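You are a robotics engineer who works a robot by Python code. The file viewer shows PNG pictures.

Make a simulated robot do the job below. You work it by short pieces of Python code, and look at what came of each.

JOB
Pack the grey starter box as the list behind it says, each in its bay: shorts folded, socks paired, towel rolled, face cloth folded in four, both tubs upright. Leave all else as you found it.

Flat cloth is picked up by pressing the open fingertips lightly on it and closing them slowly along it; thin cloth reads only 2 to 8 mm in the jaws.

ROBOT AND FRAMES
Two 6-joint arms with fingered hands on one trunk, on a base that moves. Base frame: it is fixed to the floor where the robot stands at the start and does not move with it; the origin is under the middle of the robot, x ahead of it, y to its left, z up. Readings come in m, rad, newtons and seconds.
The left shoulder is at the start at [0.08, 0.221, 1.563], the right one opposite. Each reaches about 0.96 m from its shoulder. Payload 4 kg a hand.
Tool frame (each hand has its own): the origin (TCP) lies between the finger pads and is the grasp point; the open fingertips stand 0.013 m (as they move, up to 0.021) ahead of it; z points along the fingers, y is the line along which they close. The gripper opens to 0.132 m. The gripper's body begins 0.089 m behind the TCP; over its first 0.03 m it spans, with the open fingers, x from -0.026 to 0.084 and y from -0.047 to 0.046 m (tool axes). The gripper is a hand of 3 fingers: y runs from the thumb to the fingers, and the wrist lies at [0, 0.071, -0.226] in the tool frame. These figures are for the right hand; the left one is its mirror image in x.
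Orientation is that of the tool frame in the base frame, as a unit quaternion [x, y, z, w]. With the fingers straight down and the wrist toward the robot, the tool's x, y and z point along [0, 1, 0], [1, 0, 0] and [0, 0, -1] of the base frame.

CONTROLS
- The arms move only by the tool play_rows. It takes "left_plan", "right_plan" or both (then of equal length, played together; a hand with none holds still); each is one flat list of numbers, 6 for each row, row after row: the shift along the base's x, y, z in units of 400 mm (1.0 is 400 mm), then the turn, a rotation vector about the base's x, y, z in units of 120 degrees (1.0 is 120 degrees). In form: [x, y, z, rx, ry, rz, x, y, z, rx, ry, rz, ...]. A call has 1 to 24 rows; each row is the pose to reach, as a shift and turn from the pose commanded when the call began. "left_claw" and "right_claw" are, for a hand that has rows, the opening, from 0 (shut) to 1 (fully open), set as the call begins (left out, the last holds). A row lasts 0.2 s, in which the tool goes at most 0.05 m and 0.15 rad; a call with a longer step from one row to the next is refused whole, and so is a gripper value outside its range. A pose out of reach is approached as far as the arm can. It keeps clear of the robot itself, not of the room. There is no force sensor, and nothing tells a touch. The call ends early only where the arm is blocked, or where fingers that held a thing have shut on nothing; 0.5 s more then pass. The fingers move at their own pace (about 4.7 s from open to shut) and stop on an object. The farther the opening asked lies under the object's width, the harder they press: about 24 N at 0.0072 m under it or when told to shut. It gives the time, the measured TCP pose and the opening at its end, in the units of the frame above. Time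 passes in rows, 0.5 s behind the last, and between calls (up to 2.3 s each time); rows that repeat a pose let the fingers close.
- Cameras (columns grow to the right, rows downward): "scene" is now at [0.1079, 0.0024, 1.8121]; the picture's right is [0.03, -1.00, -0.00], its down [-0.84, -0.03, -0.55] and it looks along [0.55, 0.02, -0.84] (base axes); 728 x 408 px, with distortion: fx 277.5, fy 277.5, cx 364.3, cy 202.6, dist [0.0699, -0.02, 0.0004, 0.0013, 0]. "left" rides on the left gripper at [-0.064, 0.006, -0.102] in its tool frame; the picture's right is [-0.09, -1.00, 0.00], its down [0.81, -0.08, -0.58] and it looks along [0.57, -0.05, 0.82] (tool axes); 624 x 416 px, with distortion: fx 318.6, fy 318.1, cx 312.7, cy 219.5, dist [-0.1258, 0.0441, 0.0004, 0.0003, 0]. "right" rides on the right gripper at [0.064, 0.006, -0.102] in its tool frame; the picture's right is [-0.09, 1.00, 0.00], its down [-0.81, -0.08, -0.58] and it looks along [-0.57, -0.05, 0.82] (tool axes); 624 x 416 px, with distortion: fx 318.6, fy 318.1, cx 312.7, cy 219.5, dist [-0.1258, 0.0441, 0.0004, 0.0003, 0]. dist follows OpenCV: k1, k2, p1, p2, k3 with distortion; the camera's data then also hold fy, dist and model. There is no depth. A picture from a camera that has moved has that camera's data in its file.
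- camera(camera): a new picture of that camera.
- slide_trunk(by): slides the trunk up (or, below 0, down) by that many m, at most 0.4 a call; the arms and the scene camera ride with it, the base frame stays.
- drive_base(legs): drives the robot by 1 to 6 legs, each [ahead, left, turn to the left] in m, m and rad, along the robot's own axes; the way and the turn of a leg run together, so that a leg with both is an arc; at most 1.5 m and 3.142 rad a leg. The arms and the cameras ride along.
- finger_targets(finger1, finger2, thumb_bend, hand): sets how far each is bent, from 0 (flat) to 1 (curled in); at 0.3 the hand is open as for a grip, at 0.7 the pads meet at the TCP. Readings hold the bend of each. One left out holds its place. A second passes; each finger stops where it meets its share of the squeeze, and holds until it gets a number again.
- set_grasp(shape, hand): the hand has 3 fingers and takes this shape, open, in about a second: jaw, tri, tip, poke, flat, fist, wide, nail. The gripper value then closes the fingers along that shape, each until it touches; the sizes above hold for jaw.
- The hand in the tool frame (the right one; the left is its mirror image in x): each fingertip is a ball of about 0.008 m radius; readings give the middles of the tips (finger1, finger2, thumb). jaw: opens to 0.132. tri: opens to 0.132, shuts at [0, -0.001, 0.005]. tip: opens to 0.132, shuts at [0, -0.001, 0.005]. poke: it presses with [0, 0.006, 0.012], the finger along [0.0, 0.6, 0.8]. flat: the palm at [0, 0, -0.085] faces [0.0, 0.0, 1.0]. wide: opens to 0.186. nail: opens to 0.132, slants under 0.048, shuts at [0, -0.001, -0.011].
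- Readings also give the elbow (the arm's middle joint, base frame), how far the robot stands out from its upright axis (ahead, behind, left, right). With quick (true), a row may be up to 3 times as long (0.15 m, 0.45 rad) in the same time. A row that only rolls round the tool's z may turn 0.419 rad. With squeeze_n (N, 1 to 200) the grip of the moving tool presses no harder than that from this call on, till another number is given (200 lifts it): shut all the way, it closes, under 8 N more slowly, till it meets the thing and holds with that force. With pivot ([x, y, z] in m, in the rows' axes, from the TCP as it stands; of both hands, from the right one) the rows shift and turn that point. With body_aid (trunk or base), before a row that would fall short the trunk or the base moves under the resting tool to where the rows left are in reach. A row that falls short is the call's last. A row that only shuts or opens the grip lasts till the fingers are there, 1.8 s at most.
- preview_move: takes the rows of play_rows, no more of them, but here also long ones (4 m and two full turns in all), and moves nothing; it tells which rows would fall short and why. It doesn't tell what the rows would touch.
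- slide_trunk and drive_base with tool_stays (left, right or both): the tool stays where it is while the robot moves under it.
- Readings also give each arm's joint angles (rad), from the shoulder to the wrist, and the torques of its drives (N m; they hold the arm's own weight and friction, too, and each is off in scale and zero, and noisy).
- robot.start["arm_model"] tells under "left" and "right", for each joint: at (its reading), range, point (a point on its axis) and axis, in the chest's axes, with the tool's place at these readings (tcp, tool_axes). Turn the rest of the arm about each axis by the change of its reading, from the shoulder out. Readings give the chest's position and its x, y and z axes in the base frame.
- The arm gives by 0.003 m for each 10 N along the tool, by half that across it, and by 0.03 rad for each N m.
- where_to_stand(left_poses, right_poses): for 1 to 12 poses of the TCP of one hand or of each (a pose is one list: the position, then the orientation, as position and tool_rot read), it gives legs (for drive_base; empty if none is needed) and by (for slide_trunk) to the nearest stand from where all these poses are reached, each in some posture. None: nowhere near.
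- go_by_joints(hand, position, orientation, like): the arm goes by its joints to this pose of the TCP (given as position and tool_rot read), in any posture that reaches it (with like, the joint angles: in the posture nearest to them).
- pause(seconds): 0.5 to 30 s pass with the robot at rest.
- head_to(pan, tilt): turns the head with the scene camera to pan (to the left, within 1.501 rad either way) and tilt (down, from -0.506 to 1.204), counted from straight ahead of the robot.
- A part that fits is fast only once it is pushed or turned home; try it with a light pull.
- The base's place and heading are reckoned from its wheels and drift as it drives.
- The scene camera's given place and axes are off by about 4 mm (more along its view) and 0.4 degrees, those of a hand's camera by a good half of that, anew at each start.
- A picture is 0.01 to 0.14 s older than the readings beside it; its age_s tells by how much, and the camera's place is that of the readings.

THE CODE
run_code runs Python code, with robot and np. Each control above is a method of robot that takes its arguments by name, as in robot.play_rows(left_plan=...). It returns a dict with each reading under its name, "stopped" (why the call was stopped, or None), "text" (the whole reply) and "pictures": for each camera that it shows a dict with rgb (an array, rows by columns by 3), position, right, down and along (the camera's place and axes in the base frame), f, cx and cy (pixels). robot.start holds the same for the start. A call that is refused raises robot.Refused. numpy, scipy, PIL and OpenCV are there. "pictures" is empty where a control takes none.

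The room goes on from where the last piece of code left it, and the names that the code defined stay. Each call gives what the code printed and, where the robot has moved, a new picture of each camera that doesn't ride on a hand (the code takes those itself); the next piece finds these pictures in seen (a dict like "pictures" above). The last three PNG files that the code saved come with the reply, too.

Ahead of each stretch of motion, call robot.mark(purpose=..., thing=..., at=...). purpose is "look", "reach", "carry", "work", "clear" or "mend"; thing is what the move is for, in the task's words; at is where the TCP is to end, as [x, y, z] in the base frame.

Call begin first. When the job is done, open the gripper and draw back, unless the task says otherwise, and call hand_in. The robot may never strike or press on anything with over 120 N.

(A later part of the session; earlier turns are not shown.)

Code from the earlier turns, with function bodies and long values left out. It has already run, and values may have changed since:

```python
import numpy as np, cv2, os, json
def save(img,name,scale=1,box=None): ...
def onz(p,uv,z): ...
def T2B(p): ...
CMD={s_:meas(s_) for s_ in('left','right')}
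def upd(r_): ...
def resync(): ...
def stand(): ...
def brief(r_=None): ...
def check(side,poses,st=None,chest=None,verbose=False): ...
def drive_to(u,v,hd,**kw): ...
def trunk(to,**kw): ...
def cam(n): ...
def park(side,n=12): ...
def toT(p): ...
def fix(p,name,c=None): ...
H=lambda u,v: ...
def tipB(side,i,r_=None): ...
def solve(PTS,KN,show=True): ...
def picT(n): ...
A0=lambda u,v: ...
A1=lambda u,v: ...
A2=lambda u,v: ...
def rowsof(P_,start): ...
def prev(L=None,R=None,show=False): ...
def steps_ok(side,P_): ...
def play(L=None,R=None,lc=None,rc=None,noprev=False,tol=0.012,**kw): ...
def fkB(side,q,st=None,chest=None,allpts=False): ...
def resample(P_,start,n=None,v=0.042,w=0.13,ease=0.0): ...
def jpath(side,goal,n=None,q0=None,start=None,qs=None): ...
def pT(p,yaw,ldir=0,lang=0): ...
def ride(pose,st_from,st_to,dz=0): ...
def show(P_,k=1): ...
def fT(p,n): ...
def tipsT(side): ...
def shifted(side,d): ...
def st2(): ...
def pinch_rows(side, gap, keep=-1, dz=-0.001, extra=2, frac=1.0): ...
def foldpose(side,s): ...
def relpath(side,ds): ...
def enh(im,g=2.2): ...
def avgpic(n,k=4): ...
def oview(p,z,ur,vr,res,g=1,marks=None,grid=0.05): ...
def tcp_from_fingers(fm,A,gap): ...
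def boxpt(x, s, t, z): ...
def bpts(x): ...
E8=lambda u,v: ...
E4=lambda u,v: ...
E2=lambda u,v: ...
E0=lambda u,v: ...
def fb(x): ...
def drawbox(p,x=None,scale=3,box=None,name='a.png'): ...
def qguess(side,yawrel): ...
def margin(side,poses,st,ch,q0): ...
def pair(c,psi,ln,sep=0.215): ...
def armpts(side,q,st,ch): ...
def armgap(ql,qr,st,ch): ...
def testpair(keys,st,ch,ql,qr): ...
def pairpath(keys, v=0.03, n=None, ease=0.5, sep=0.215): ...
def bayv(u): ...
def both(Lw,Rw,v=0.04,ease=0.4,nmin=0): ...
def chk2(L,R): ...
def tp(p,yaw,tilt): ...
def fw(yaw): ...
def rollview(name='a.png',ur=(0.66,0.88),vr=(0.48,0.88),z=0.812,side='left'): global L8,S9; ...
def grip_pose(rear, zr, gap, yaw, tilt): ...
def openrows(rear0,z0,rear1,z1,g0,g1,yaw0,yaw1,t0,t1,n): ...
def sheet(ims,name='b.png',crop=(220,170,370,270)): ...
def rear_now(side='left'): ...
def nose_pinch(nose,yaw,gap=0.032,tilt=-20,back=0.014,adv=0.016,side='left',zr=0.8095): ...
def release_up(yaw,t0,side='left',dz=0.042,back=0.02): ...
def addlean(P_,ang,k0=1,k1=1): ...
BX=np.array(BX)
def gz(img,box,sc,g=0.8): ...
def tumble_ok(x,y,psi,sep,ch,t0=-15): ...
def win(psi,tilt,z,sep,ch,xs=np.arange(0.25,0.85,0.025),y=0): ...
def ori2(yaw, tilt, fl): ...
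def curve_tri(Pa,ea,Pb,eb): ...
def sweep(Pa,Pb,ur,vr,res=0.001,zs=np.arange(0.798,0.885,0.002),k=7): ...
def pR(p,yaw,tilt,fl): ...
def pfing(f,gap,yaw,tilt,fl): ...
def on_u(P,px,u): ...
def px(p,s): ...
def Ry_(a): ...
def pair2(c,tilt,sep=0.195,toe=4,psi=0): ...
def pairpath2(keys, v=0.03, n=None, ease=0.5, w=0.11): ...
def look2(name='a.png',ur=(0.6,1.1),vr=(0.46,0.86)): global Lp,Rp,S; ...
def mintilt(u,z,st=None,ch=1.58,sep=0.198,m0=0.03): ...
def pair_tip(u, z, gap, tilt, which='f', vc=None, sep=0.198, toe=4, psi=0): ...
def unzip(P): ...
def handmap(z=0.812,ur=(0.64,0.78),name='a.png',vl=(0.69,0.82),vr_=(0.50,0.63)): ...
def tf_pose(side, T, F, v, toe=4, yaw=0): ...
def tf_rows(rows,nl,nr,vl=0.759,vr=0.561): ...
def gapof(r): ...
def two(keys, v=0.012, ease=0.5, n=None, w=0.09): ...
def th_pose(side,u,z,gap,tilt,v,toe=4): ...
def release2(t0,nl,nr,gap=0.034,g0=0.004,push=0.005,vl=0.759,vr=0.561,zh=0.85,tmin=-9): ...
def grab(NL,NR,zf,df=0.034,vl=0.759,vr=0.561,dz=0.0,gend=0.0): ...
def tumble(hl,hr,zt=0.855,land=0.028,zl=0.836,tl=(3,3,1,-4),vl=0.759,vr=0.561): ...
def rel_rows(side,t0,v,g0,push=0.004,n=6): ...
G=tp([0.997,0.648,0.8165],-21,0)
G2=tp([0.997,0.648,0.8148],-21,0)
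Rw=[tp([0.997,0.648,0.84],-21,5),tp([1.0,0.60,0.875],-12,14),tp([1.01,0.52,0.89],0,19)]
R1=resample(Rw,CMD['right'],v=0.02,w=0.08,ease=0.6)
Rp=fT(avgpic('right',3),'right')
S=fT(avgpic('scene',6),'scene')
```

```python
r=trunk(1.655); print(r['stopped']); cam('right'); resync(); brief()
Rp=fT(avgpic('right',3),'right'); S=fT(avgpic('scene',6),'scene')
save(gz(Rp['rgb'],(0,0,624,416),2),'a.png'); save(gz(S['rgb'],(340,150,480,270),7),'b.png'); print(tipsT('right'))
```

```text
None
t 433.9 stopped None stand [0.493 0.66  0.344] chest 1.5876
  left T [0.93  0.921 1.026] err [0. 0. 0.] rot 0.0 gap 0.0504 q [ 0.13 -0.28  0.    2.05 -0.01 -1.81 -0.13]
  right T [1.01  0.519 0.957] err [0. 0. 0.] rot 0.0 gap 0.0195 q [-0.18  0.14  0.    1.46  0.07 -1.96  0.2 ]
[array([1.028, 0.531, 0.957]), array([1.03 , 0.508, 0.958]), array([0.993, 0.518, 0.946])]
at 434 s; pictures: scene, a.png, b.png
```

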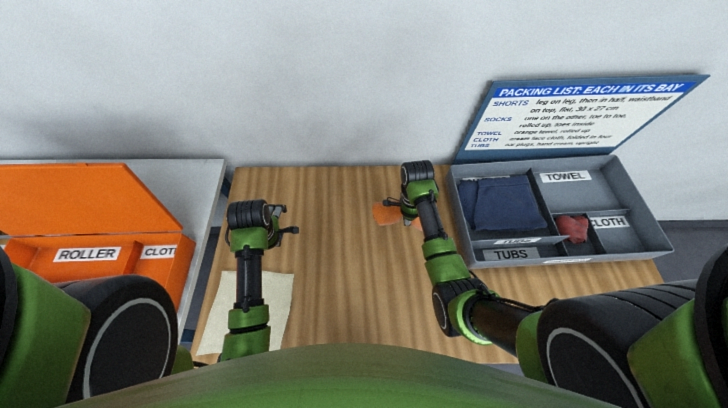

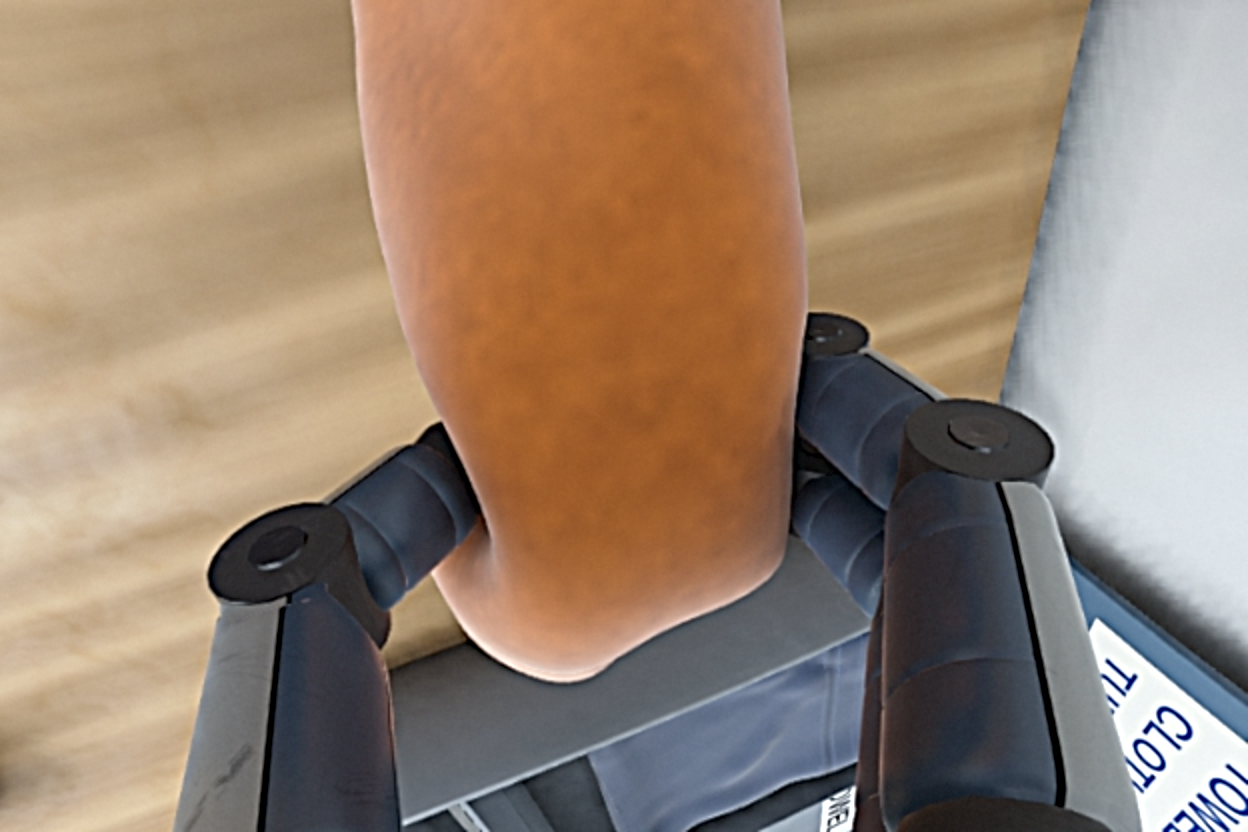

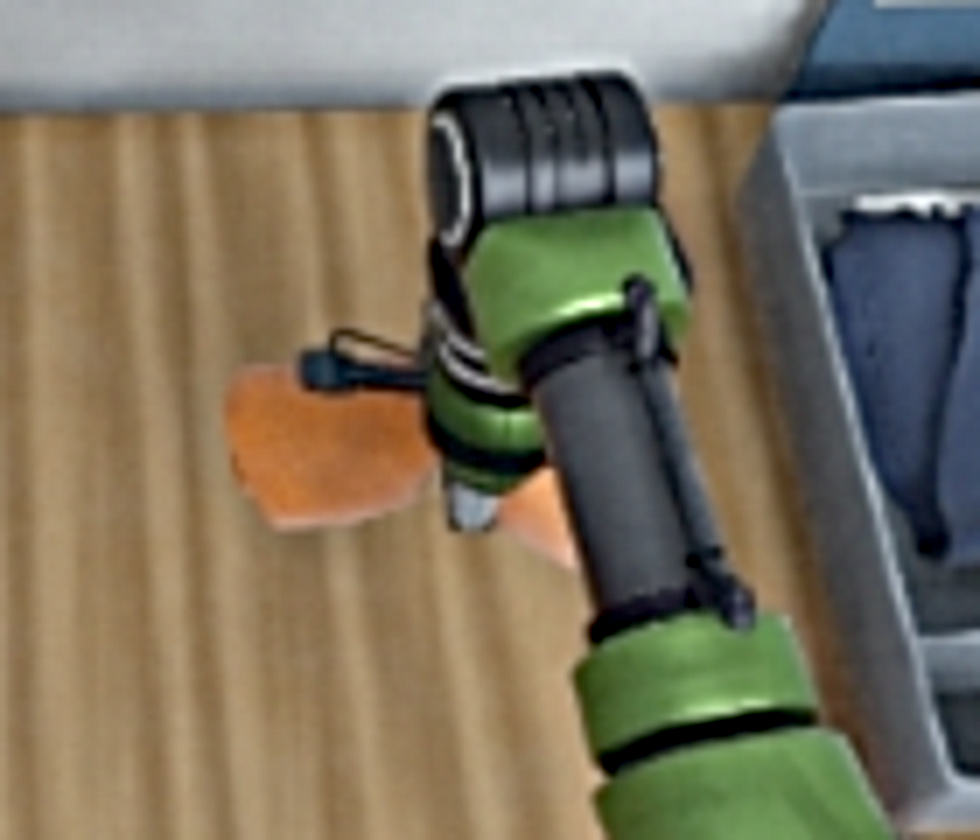

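```python
R1=resample([tp([1.005,0.49,0.995],2,28),tp([1.005,0.45,1.02],3.7,34)],CMD['right'],v=0.02,w=0.07,ease=0.6)
check('right',R1); print(len(R1))
play(None,R1)
r=drive_to(0.537,0.02,0); print(r['stopped']); cam('right'); resync(); brief()
Rp=fT(avgpic('right',3),'right'); S=fT(avgpic('scene',6),'scene')
save(gz(Rp['rgb'],(0,0,624,416),2),'a.png')
```

```text
right worst 0.0 jump 0.09 min [-0.17 -0.06  0.    1.51 -0.01 -1.97 -0.05] max [-0.01  0.12  0.    1.84  0.06 -1.89  0.19]
7
None
t 440.5 stopped None stand [0.539 0.03  0.516] chest 1.5874
  left T [0.975 0.284 1.027] err [0. 0. 0.] rot 0.0 gap 0.0504 q [ 0.13 -0.28  0.    2.05 -0.01 -1.81 -0.13]
  right T [ 1.05  -0.186  1.02 ] err [0. 0. 0.] rot 0.0 gap 0.0195 q [-0.   -0.05  0.    1.84 -0.   -1.89 -0.06]
at 440 s; pictures: scene, a.png
```

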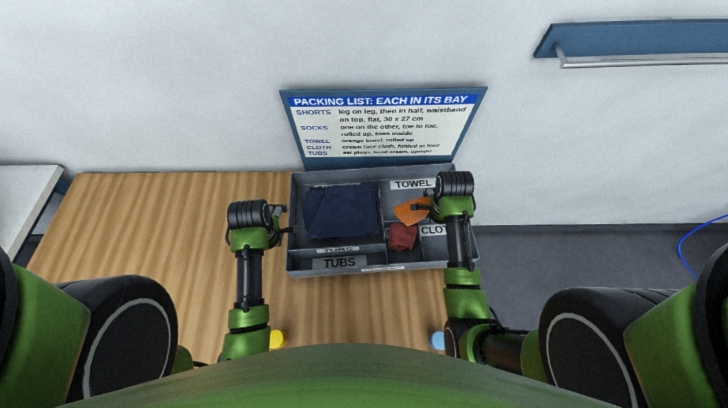

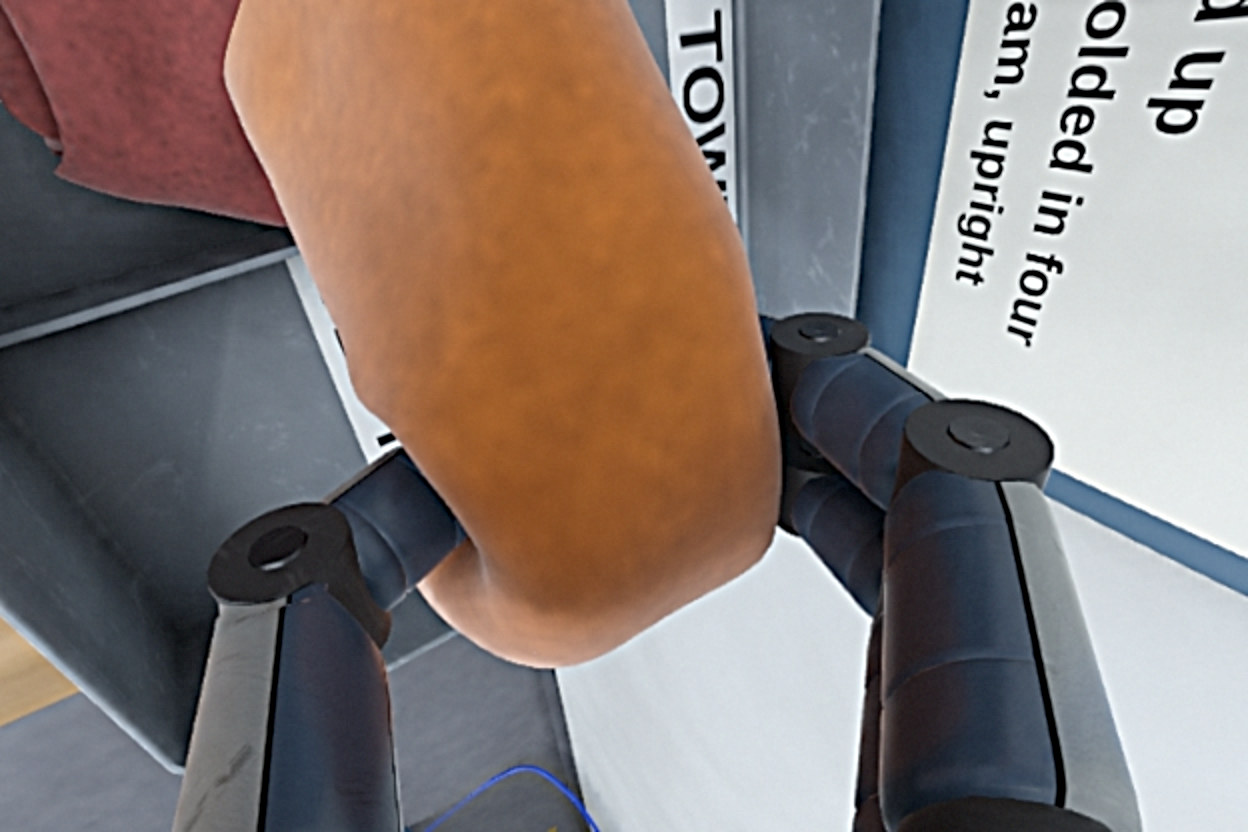

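```python
drawbox(S,scale=5,box=(270,150,500,290),name='a.png'); drawbox(Rp,scale=2,name='b.png'); save(gz(S['rgb'],(370,165,490,270),8),'c.png')
```

```text
at 440 s; pictures: a.png, b.png, c.png
```

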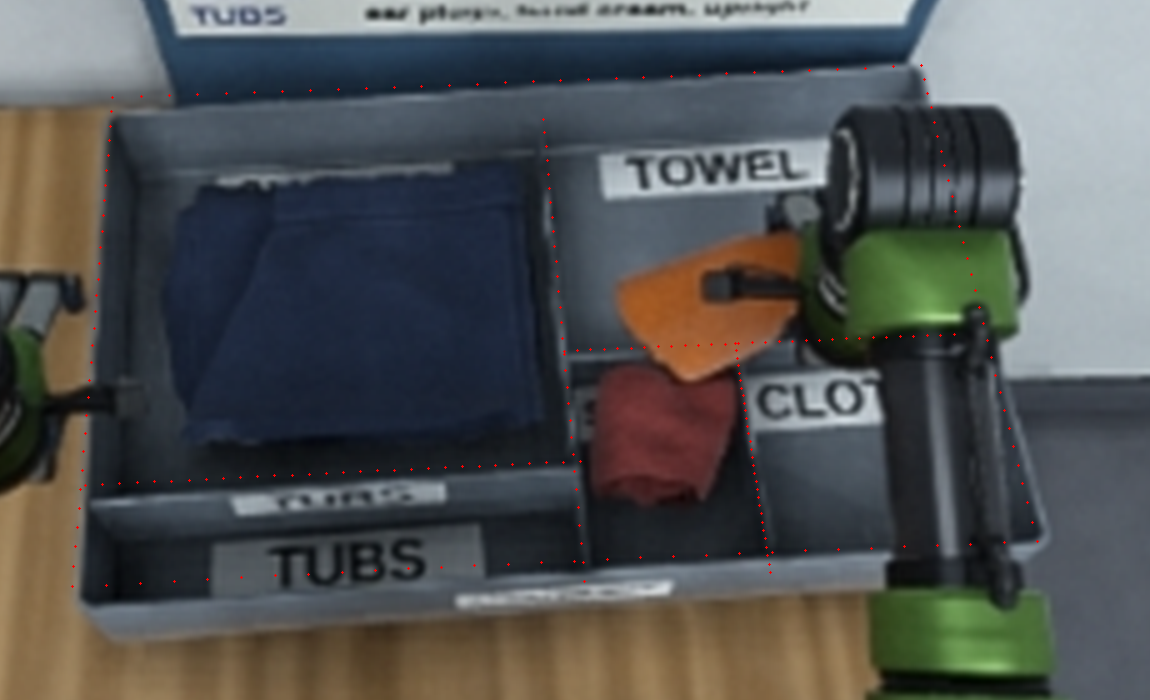

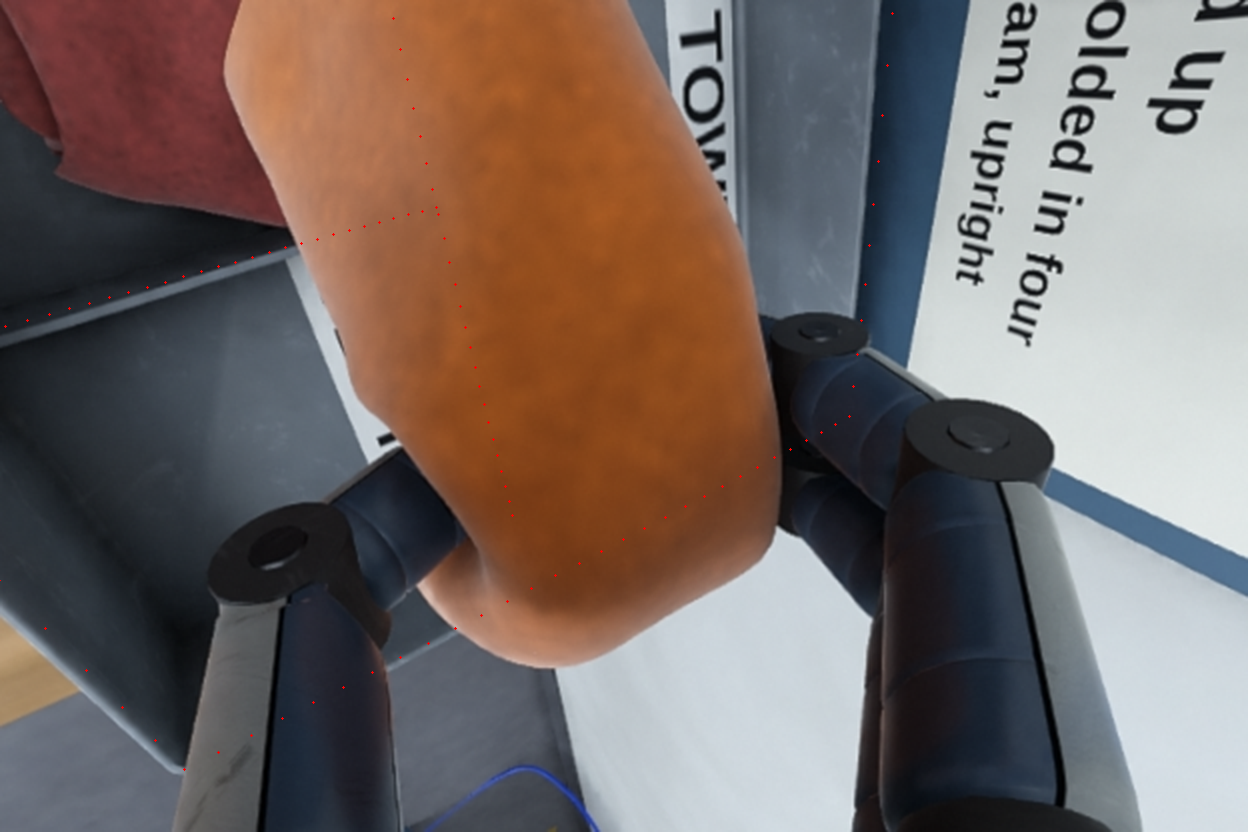

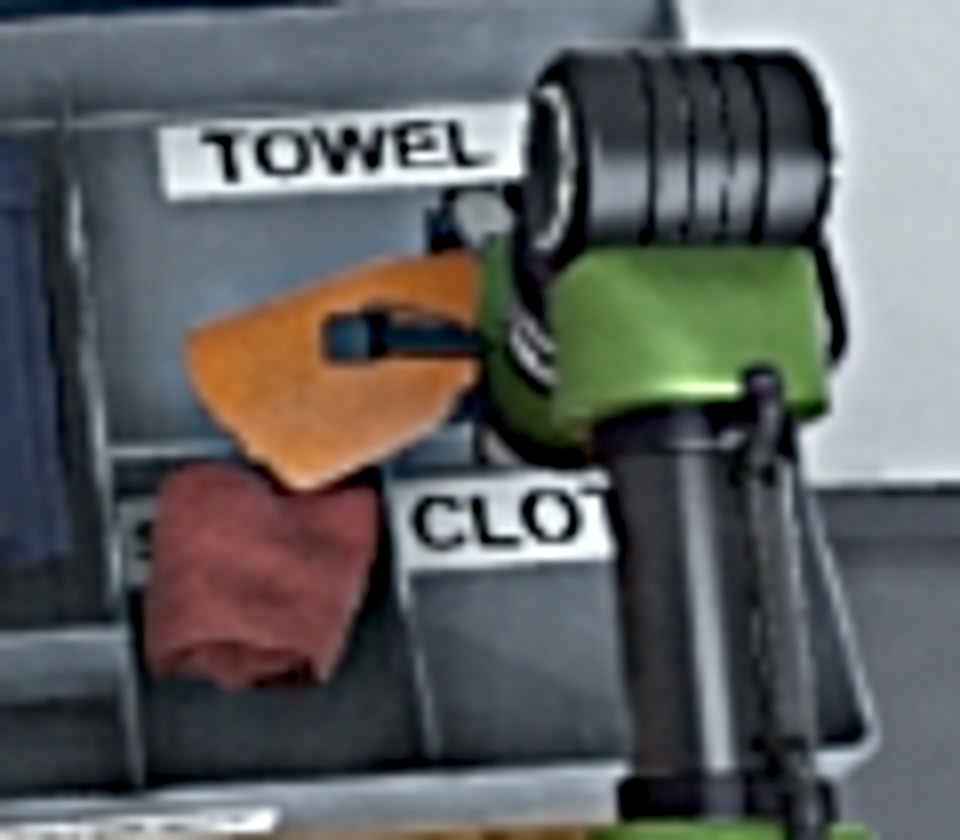

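```python
BX[0]=0.858; BX[1]=0.286; BX[2]=np.radians(3.9)
drawbox(S,scale=5,box=(270,150,500,290),name='a.png')
st=stand()
def mint(side,p,yaw,st,ch,m0=0.04,q=None):
    res=None; q=np.array([-0.1,0,0,1.3,0,-1.5,0]) if q is None else q
    for t in range(50,-25,-1):
        m,a=margin(side,[tp(p,yaw,t)],st,ch,q); q=a[0]
        if m>m0: res=t
        elif res is not None: break
    return res
for ch in (1.5874,1.52,1.5,1.48,1.46):
    print(ch,[(u,z,mint('right',[u,-0.193,z],3.9,st,ch)) for u,z in((1.16,1.0),(1.19,0.92),(1.19,0.88),(1.175,0.85),(1.16,0.828),(1.145,0.828))])
```

```text
1.5874 [(1.16, 1.0, 22), (1.19, 0.92, 16), (1.19, 0.88, 24), (1.175, 0.85, 27), (1.16, 0.828, 29), (1.145, 0.828, 25)]
1.52 [(1.16, 1.0, 35), (1.19, 0.92, 5), (1.19, 0.88, 11), (1.175, 0.85, 13), (1.16, 0.828, 13), (1.145, 0.828, 10)]
1.5 [(1.16, 1.0, 38), (1.19, 0.92, 18), (1.19, 0.88, 8), (1.175, 0.85, 9), (1.16, 0.828, 9), (1.145, 0.828, 6)]
1.48 [(1.16, 1.0, 41), (1.19, 0.92, 24), (1.19, 0.88, 5), (1.175, 0.85, 6), (1.16, 0.828, 6), (1.145, 0.828, 3)]
1.46 [(1.16, 1.0, 44), (1.19, 0.92, 29), (1.19, 0.88, 18), (1.175, 0.85, 3), (1.16, 0.828, 3), (1.145, 0.828, 0)]
at 440 s; pictures: a.png
```

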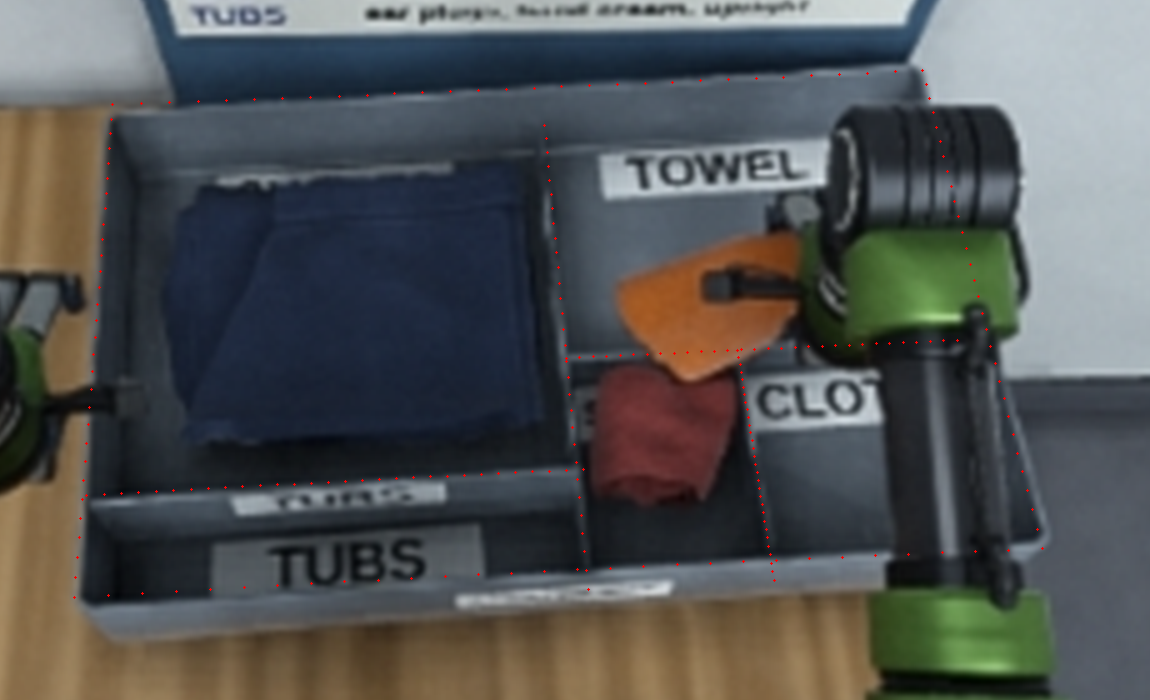

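```python
R1=resample([tp([1.197,-0.190,1.027],3.9,24.5)],CMD['right'],v=0.024,w=0.07,ease=0.7)
L1=resample([tp([0.95,0.29,1.09],0,48)],CMD['left'],n=len(R1),v=0.024,w=0.07,ease=0.7)
chk2(L1,R1)
play(L1,R1)
r=trunk(1.48); cam('right'); resync(); brief()
Rp=fT(avgpic('right',3),'right'); S=fT(avgpic('scene',6),'scene')
drawbox(Rp,scale=2,name='a.png'); drawbox(S,scale=7,box=(370,130,520,270),name='b.png')
```

```text
left worst 0.0 jump 0.04 min [ 0.11 -0.44  0.    2.08 -0.01 -1.81 -0.18] max [ 0.17 -0.3   0.    2.31  0.02 -1.73 -0.12]
right worst 0.0 jump 0.1 min [ 0.01 -0.04  0.    1.21 -0.02 -1.96 -0.08] max [ 0.01  0.45  0.    1.83 -0.   -1.9  -0.08]
arm gap 0.313 rows 9
t 444.8 stopped None stand [0.539 0.03  0.516] chest 1.4794
  left T [0.95  0.291 0.983] err [0. 0. 0.] rot 0.0 gap 0.0504 q [ 0.19 -0.44  0.    2.3   0.02 -1.74 -0.19]
  right T [ 1.197 -0.189  0.92 ] err [0. 0. 0.] rot 0.0 gap 0.0193 q [ 0.    0.46  0.    1.21 -0.02 -1.94 -0.07]
at 445 s; pictures: scene, a.png, b.png
```

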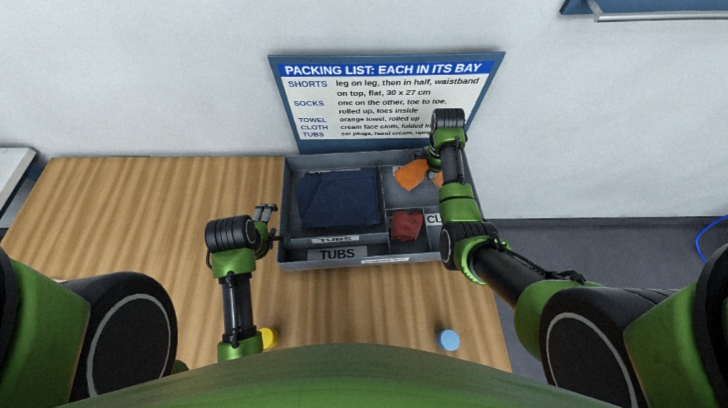

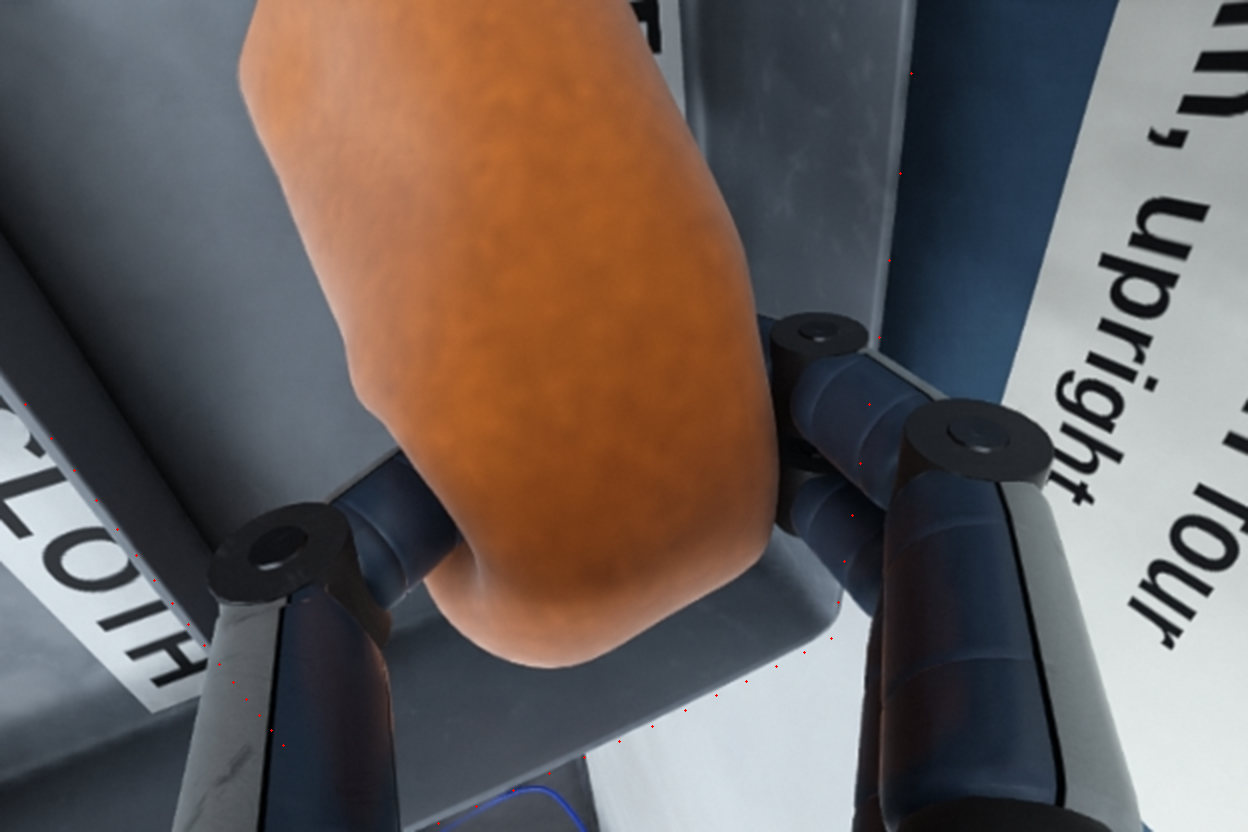

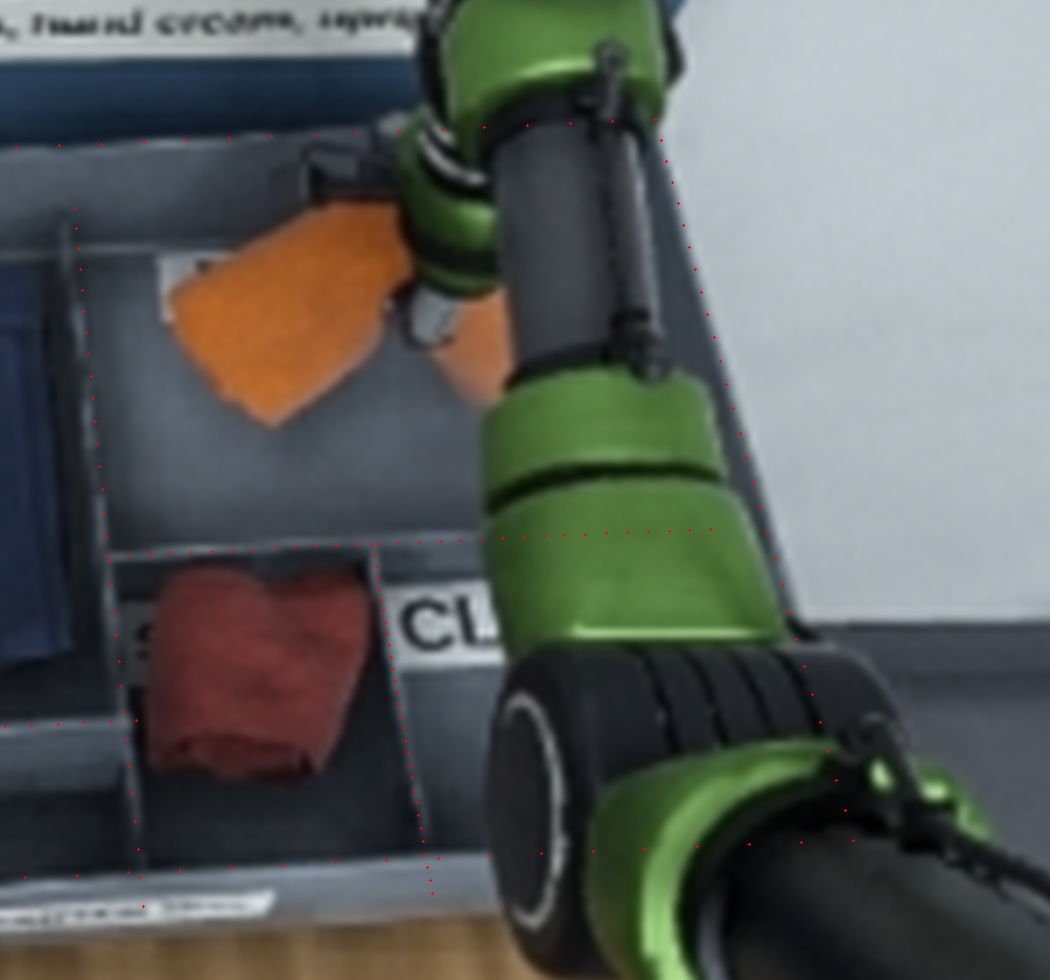

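```python
R1=resample([tp([1.197,-0.190,0.89],3.9,15),tp([1.187,-0.1905,0.858],3.9,9),tp([1.172,-0.1915,0.836],3.9,7.5),tp([1.16,-0.192,0.825],3.9,6.5)],CMD['right'],v=0.012,w=0.07,ease=0.6)
check('right',R1); print(len(R1))
play(None,R1); brief()
Rp=fT(avgpic('right',3),'right'); S=fT(avgpic('scene',6),'scene')
drawbox(Rp,scale=2,name='a.png'); drawbox(S,scale=7,box=(370,130,520,270),name='b.png'); print(tipsT('right'))
```

```text
right worst 0.0 jump 0.14 min [ 0.01  0.47  0.    0.44 -0.04 -1.95 -0.08] max [ 0.01  0.74  0.    1.17 -0.03 -1.76 -0.06]
12
t 447.9 stopped None stand [0.539 0.03  0.516] chest 1.4797
  left T [0.95  0.291 0.982] err [ 0.   0.1 -0.8] rot 0.0 gap 0.0504 q [ 0.19 -0.44  0.    2.3   0.02 -1.73 -0.19]
  right T [ 1.163 -0.192  0.826] err [2.5 0.5 0.7] rot 0.3 gap 0.0191 q [-0.    0.78  0.    0.36 -0.03 -1.71 -0.05]
[array([ 1.179, -0.178,  0.823]), array([ 1.183, -0.202,  0.823]), array([ 1.146, -0.193,  0.821])]
at 448 s; pictures: scene, a.png, b.png
```

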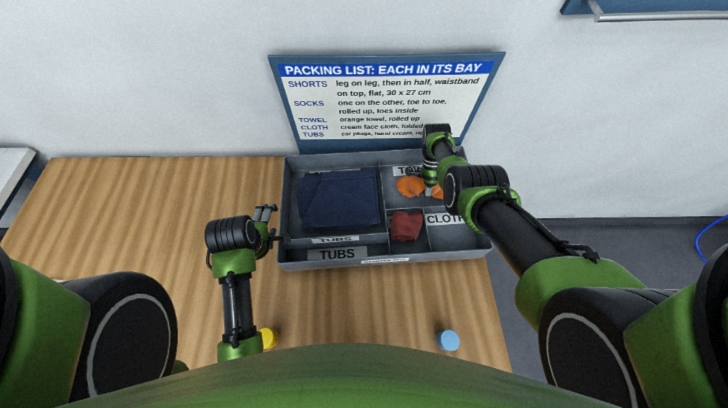

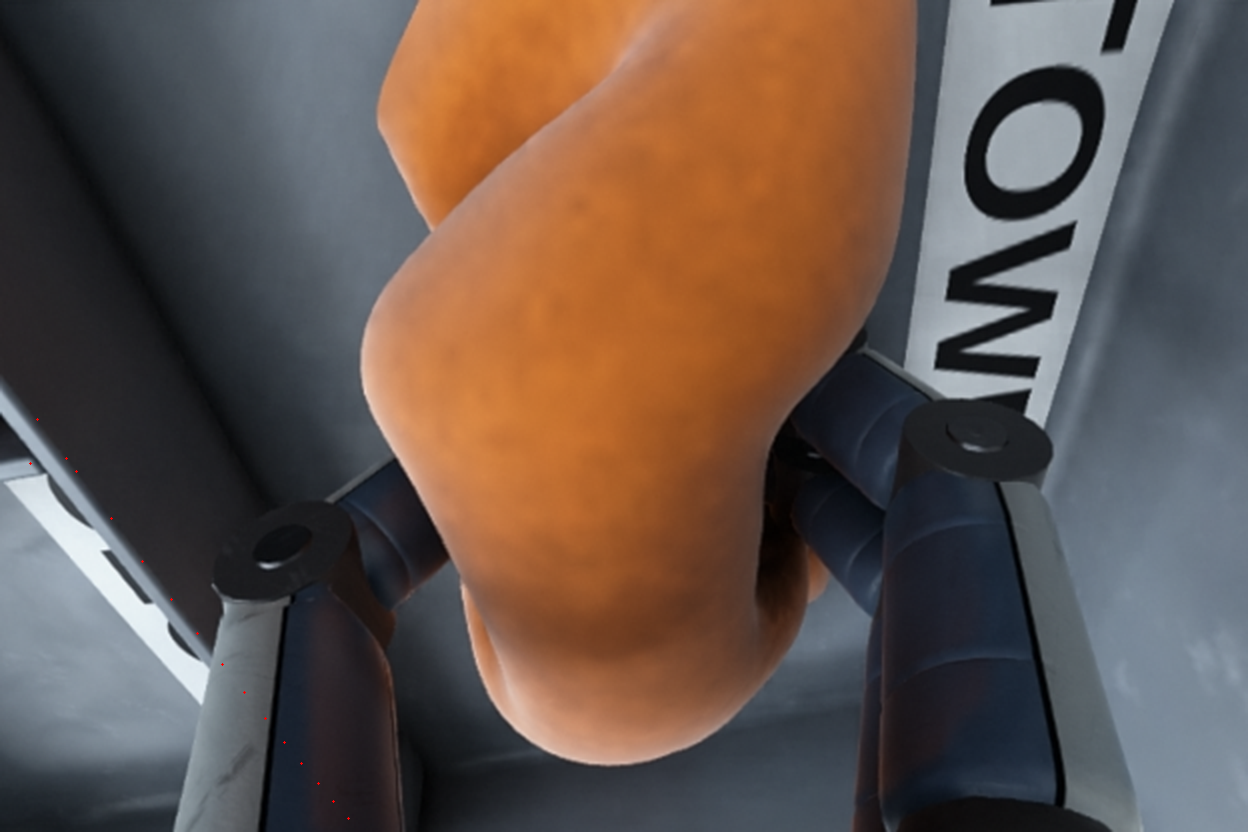

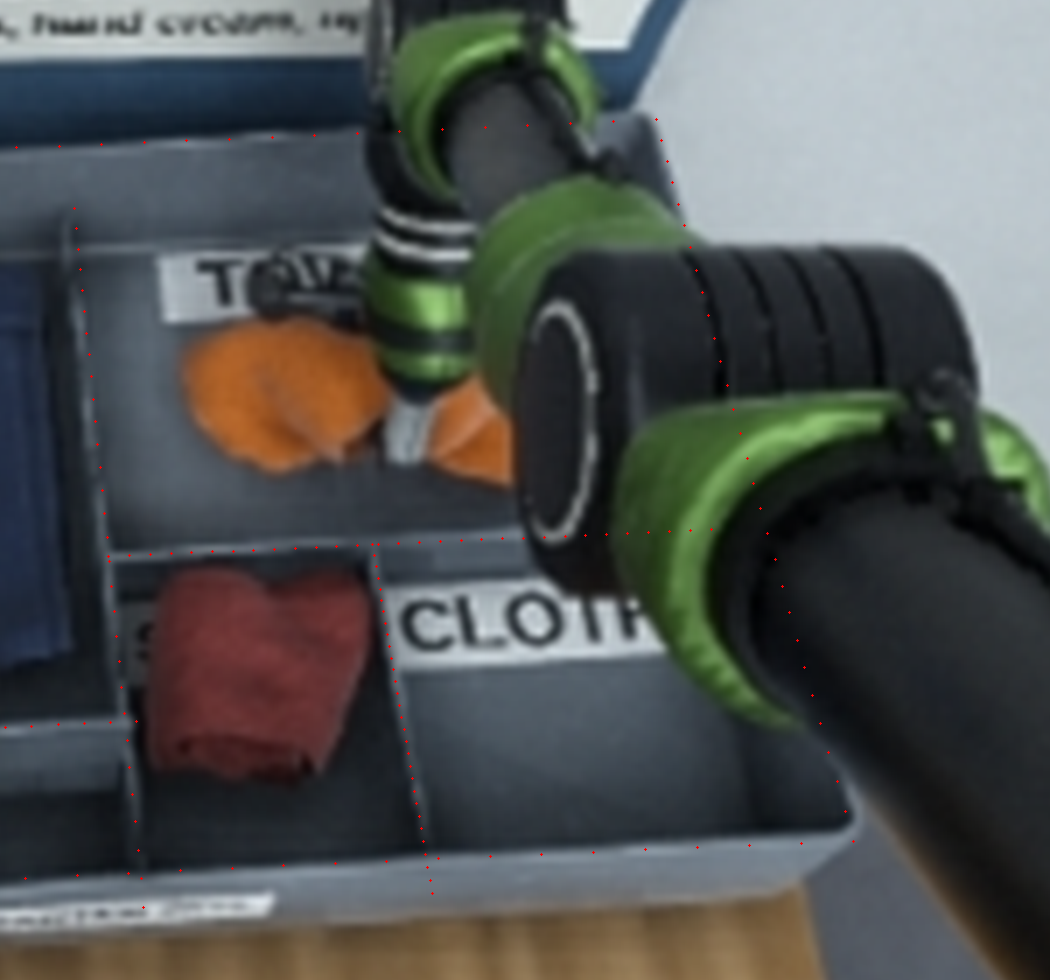

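```python
robot.mark(purpose="mend",thing="orange towel roll: draw it straight in the bay",at=[float(x) for x in T2B([1.155,-0.227,0.823])])
R1=resample([tp([1.156,-0.227,0.823],3.9,7.5)],CMD['right'],v=0.012,w=0.07,ease=0.7)
check('right',R1); print(len(R1))
play(None,R1); brief()
Rp=fT(avgpic('right',3),'right'); S=fT(avgpic('scene',6),'scene')
drawbox(Rp,scale=2,name='a.png'); drawbox(S,scale=7,box=(370,130,520,270),name='b.png'); print(tipsT('right'))
```

```text
right worst 0.0 jump 0.03 min [ 0.01  0.68  0.    0.45 -0.07 -1.78 -0.12] max [ 0.07  0.72  0.    0.54 -0.04 -1.76 -0.07]
5
t 449.3 stopped None stand [0.539 0.03  0.516] chest 1.4796
  left T [0.95  0.291 0.982] err [-0.2  0.4 -0.7] rot 0.0 gap 0.0504 q [ 0.19 -0.44  0.    2.3   0.02 -1.73 -0.19]
  right T [ 1.155 -0.225  0.823] err [-0.6  1.6  0.3] rot 0.1 gap 0.0199 q [ 0.06  0.7   0.    0.51 -0.06 -1.76 -0.11]
[array([ 1.173, -0.212,  0.82 ]), array([ 1.176, -0.236,  0.821]), array([ 1.138, -0.227,  0.818])]
at 449 s; pictures: scene, a.png, b.png
```

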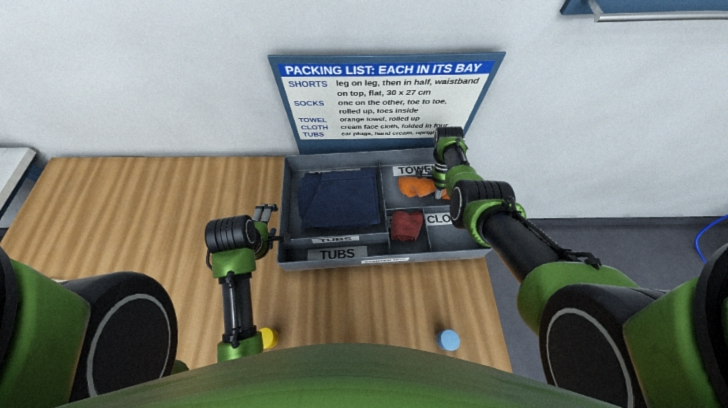

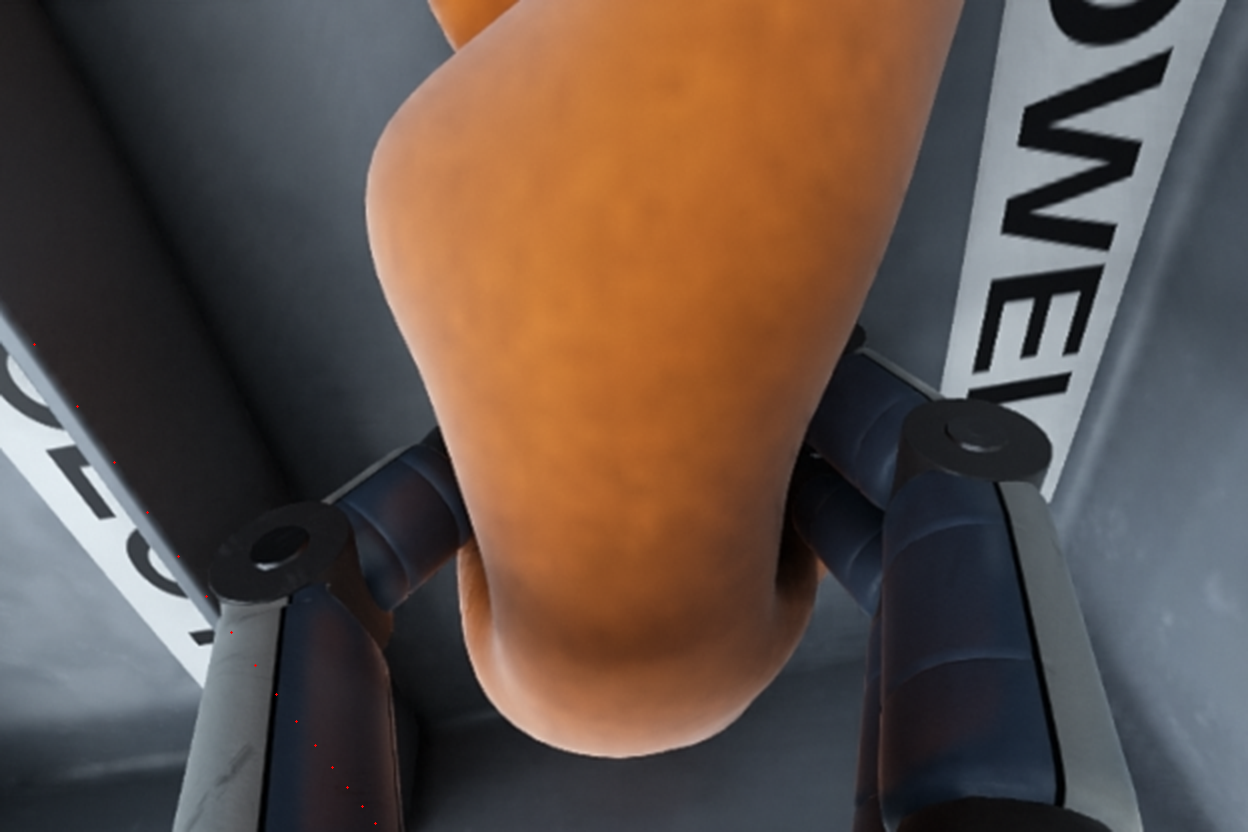

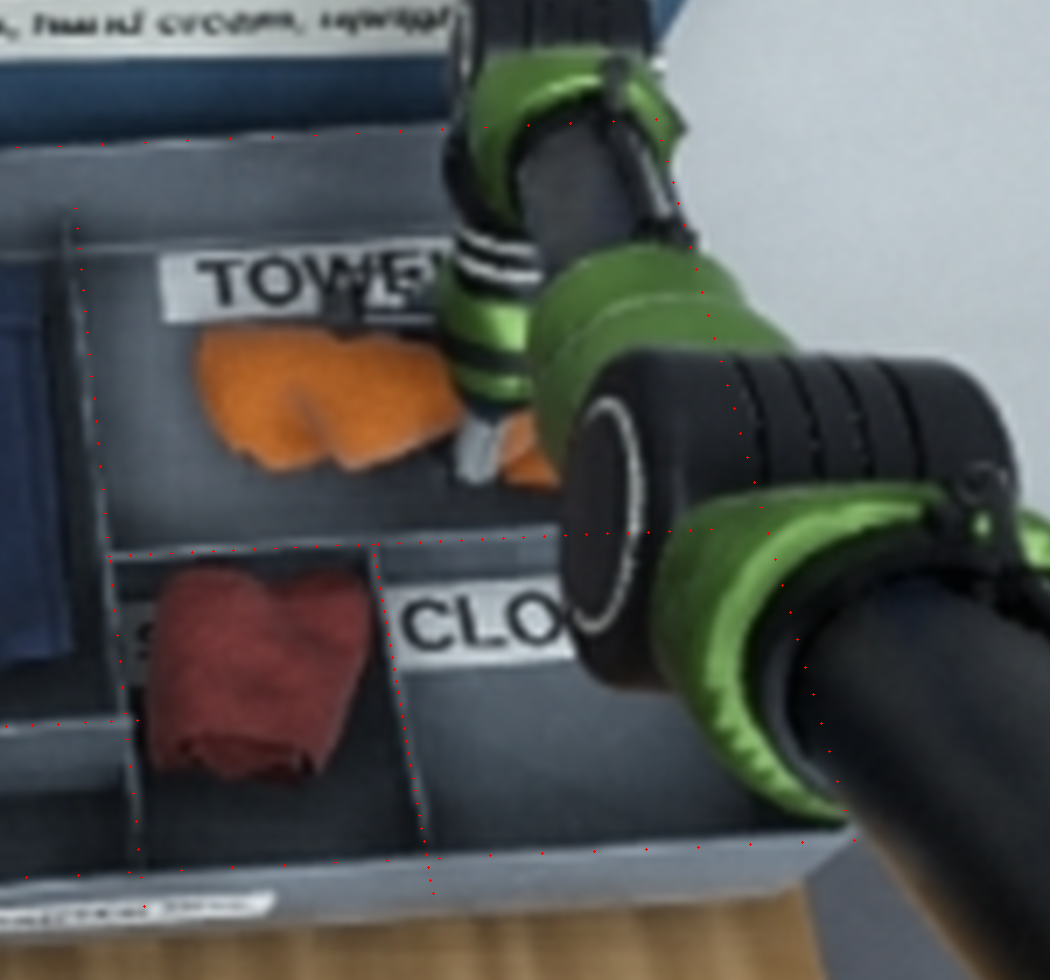

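```python
print(onz(S,np.array([370+200/7-0.5,130+370/7-0.5]),0.82),onz(S,np.array([370+275/7-0.5,130+468/7-0.5]),0.81))
R1=resample([tp([1.156,-0.243,0.823],3.9,7.5)],CMD['right'],v=0.008,w=0.07,ease=0.5)
check('right',R1); print(len(R1))
play(None,R1); brief()
Rp=fT(avgpic('right',3),'right'); S=fT(avgpic('scene',6),'scene')
drawbox(Rp,scale=2,name='a.png'); drawbox(S,scale=7,box=(370,130,520,270),name='b.png'); print(tipsT('right'))
```

```text
[ 1.183 -0.101  0.82 ] [ 1.129 -0.14   0.81 ]
right worst 0.0 jump 0.01 min [ 0.08  0.68  0.    0.52 -0.09 -1.78 -0.15] max [ 0.1   0.69  0.    0.53 -0.07 -1.77 -0.13]
3
t 450.3 stopped None stand [0.539 0.03  0.516] chest 1.4796
  left T [0.95  0.291 0.982] err [-0.2  0.3 -0.8] rot 0.0 gap 0.0504 q [ 0.19 -0.43  0.    2.3   0.02 -1.73 -0.19]
  right T [ 1.156 -0.241  0.823] err [-0.3  2.1  0. ] rot 0.2 gap 0.0199 q [ 0.09  0.71  0.    0.48 -0.08 -1.75 -0.14]
[array([ 1.173, -0.227,  0.82 ]), array([ 1.176, -0.251,  0.821]), array([ 1.139, -0.242,  0.818])]
at 450 s; pictures: scene, a.png, b.png
```

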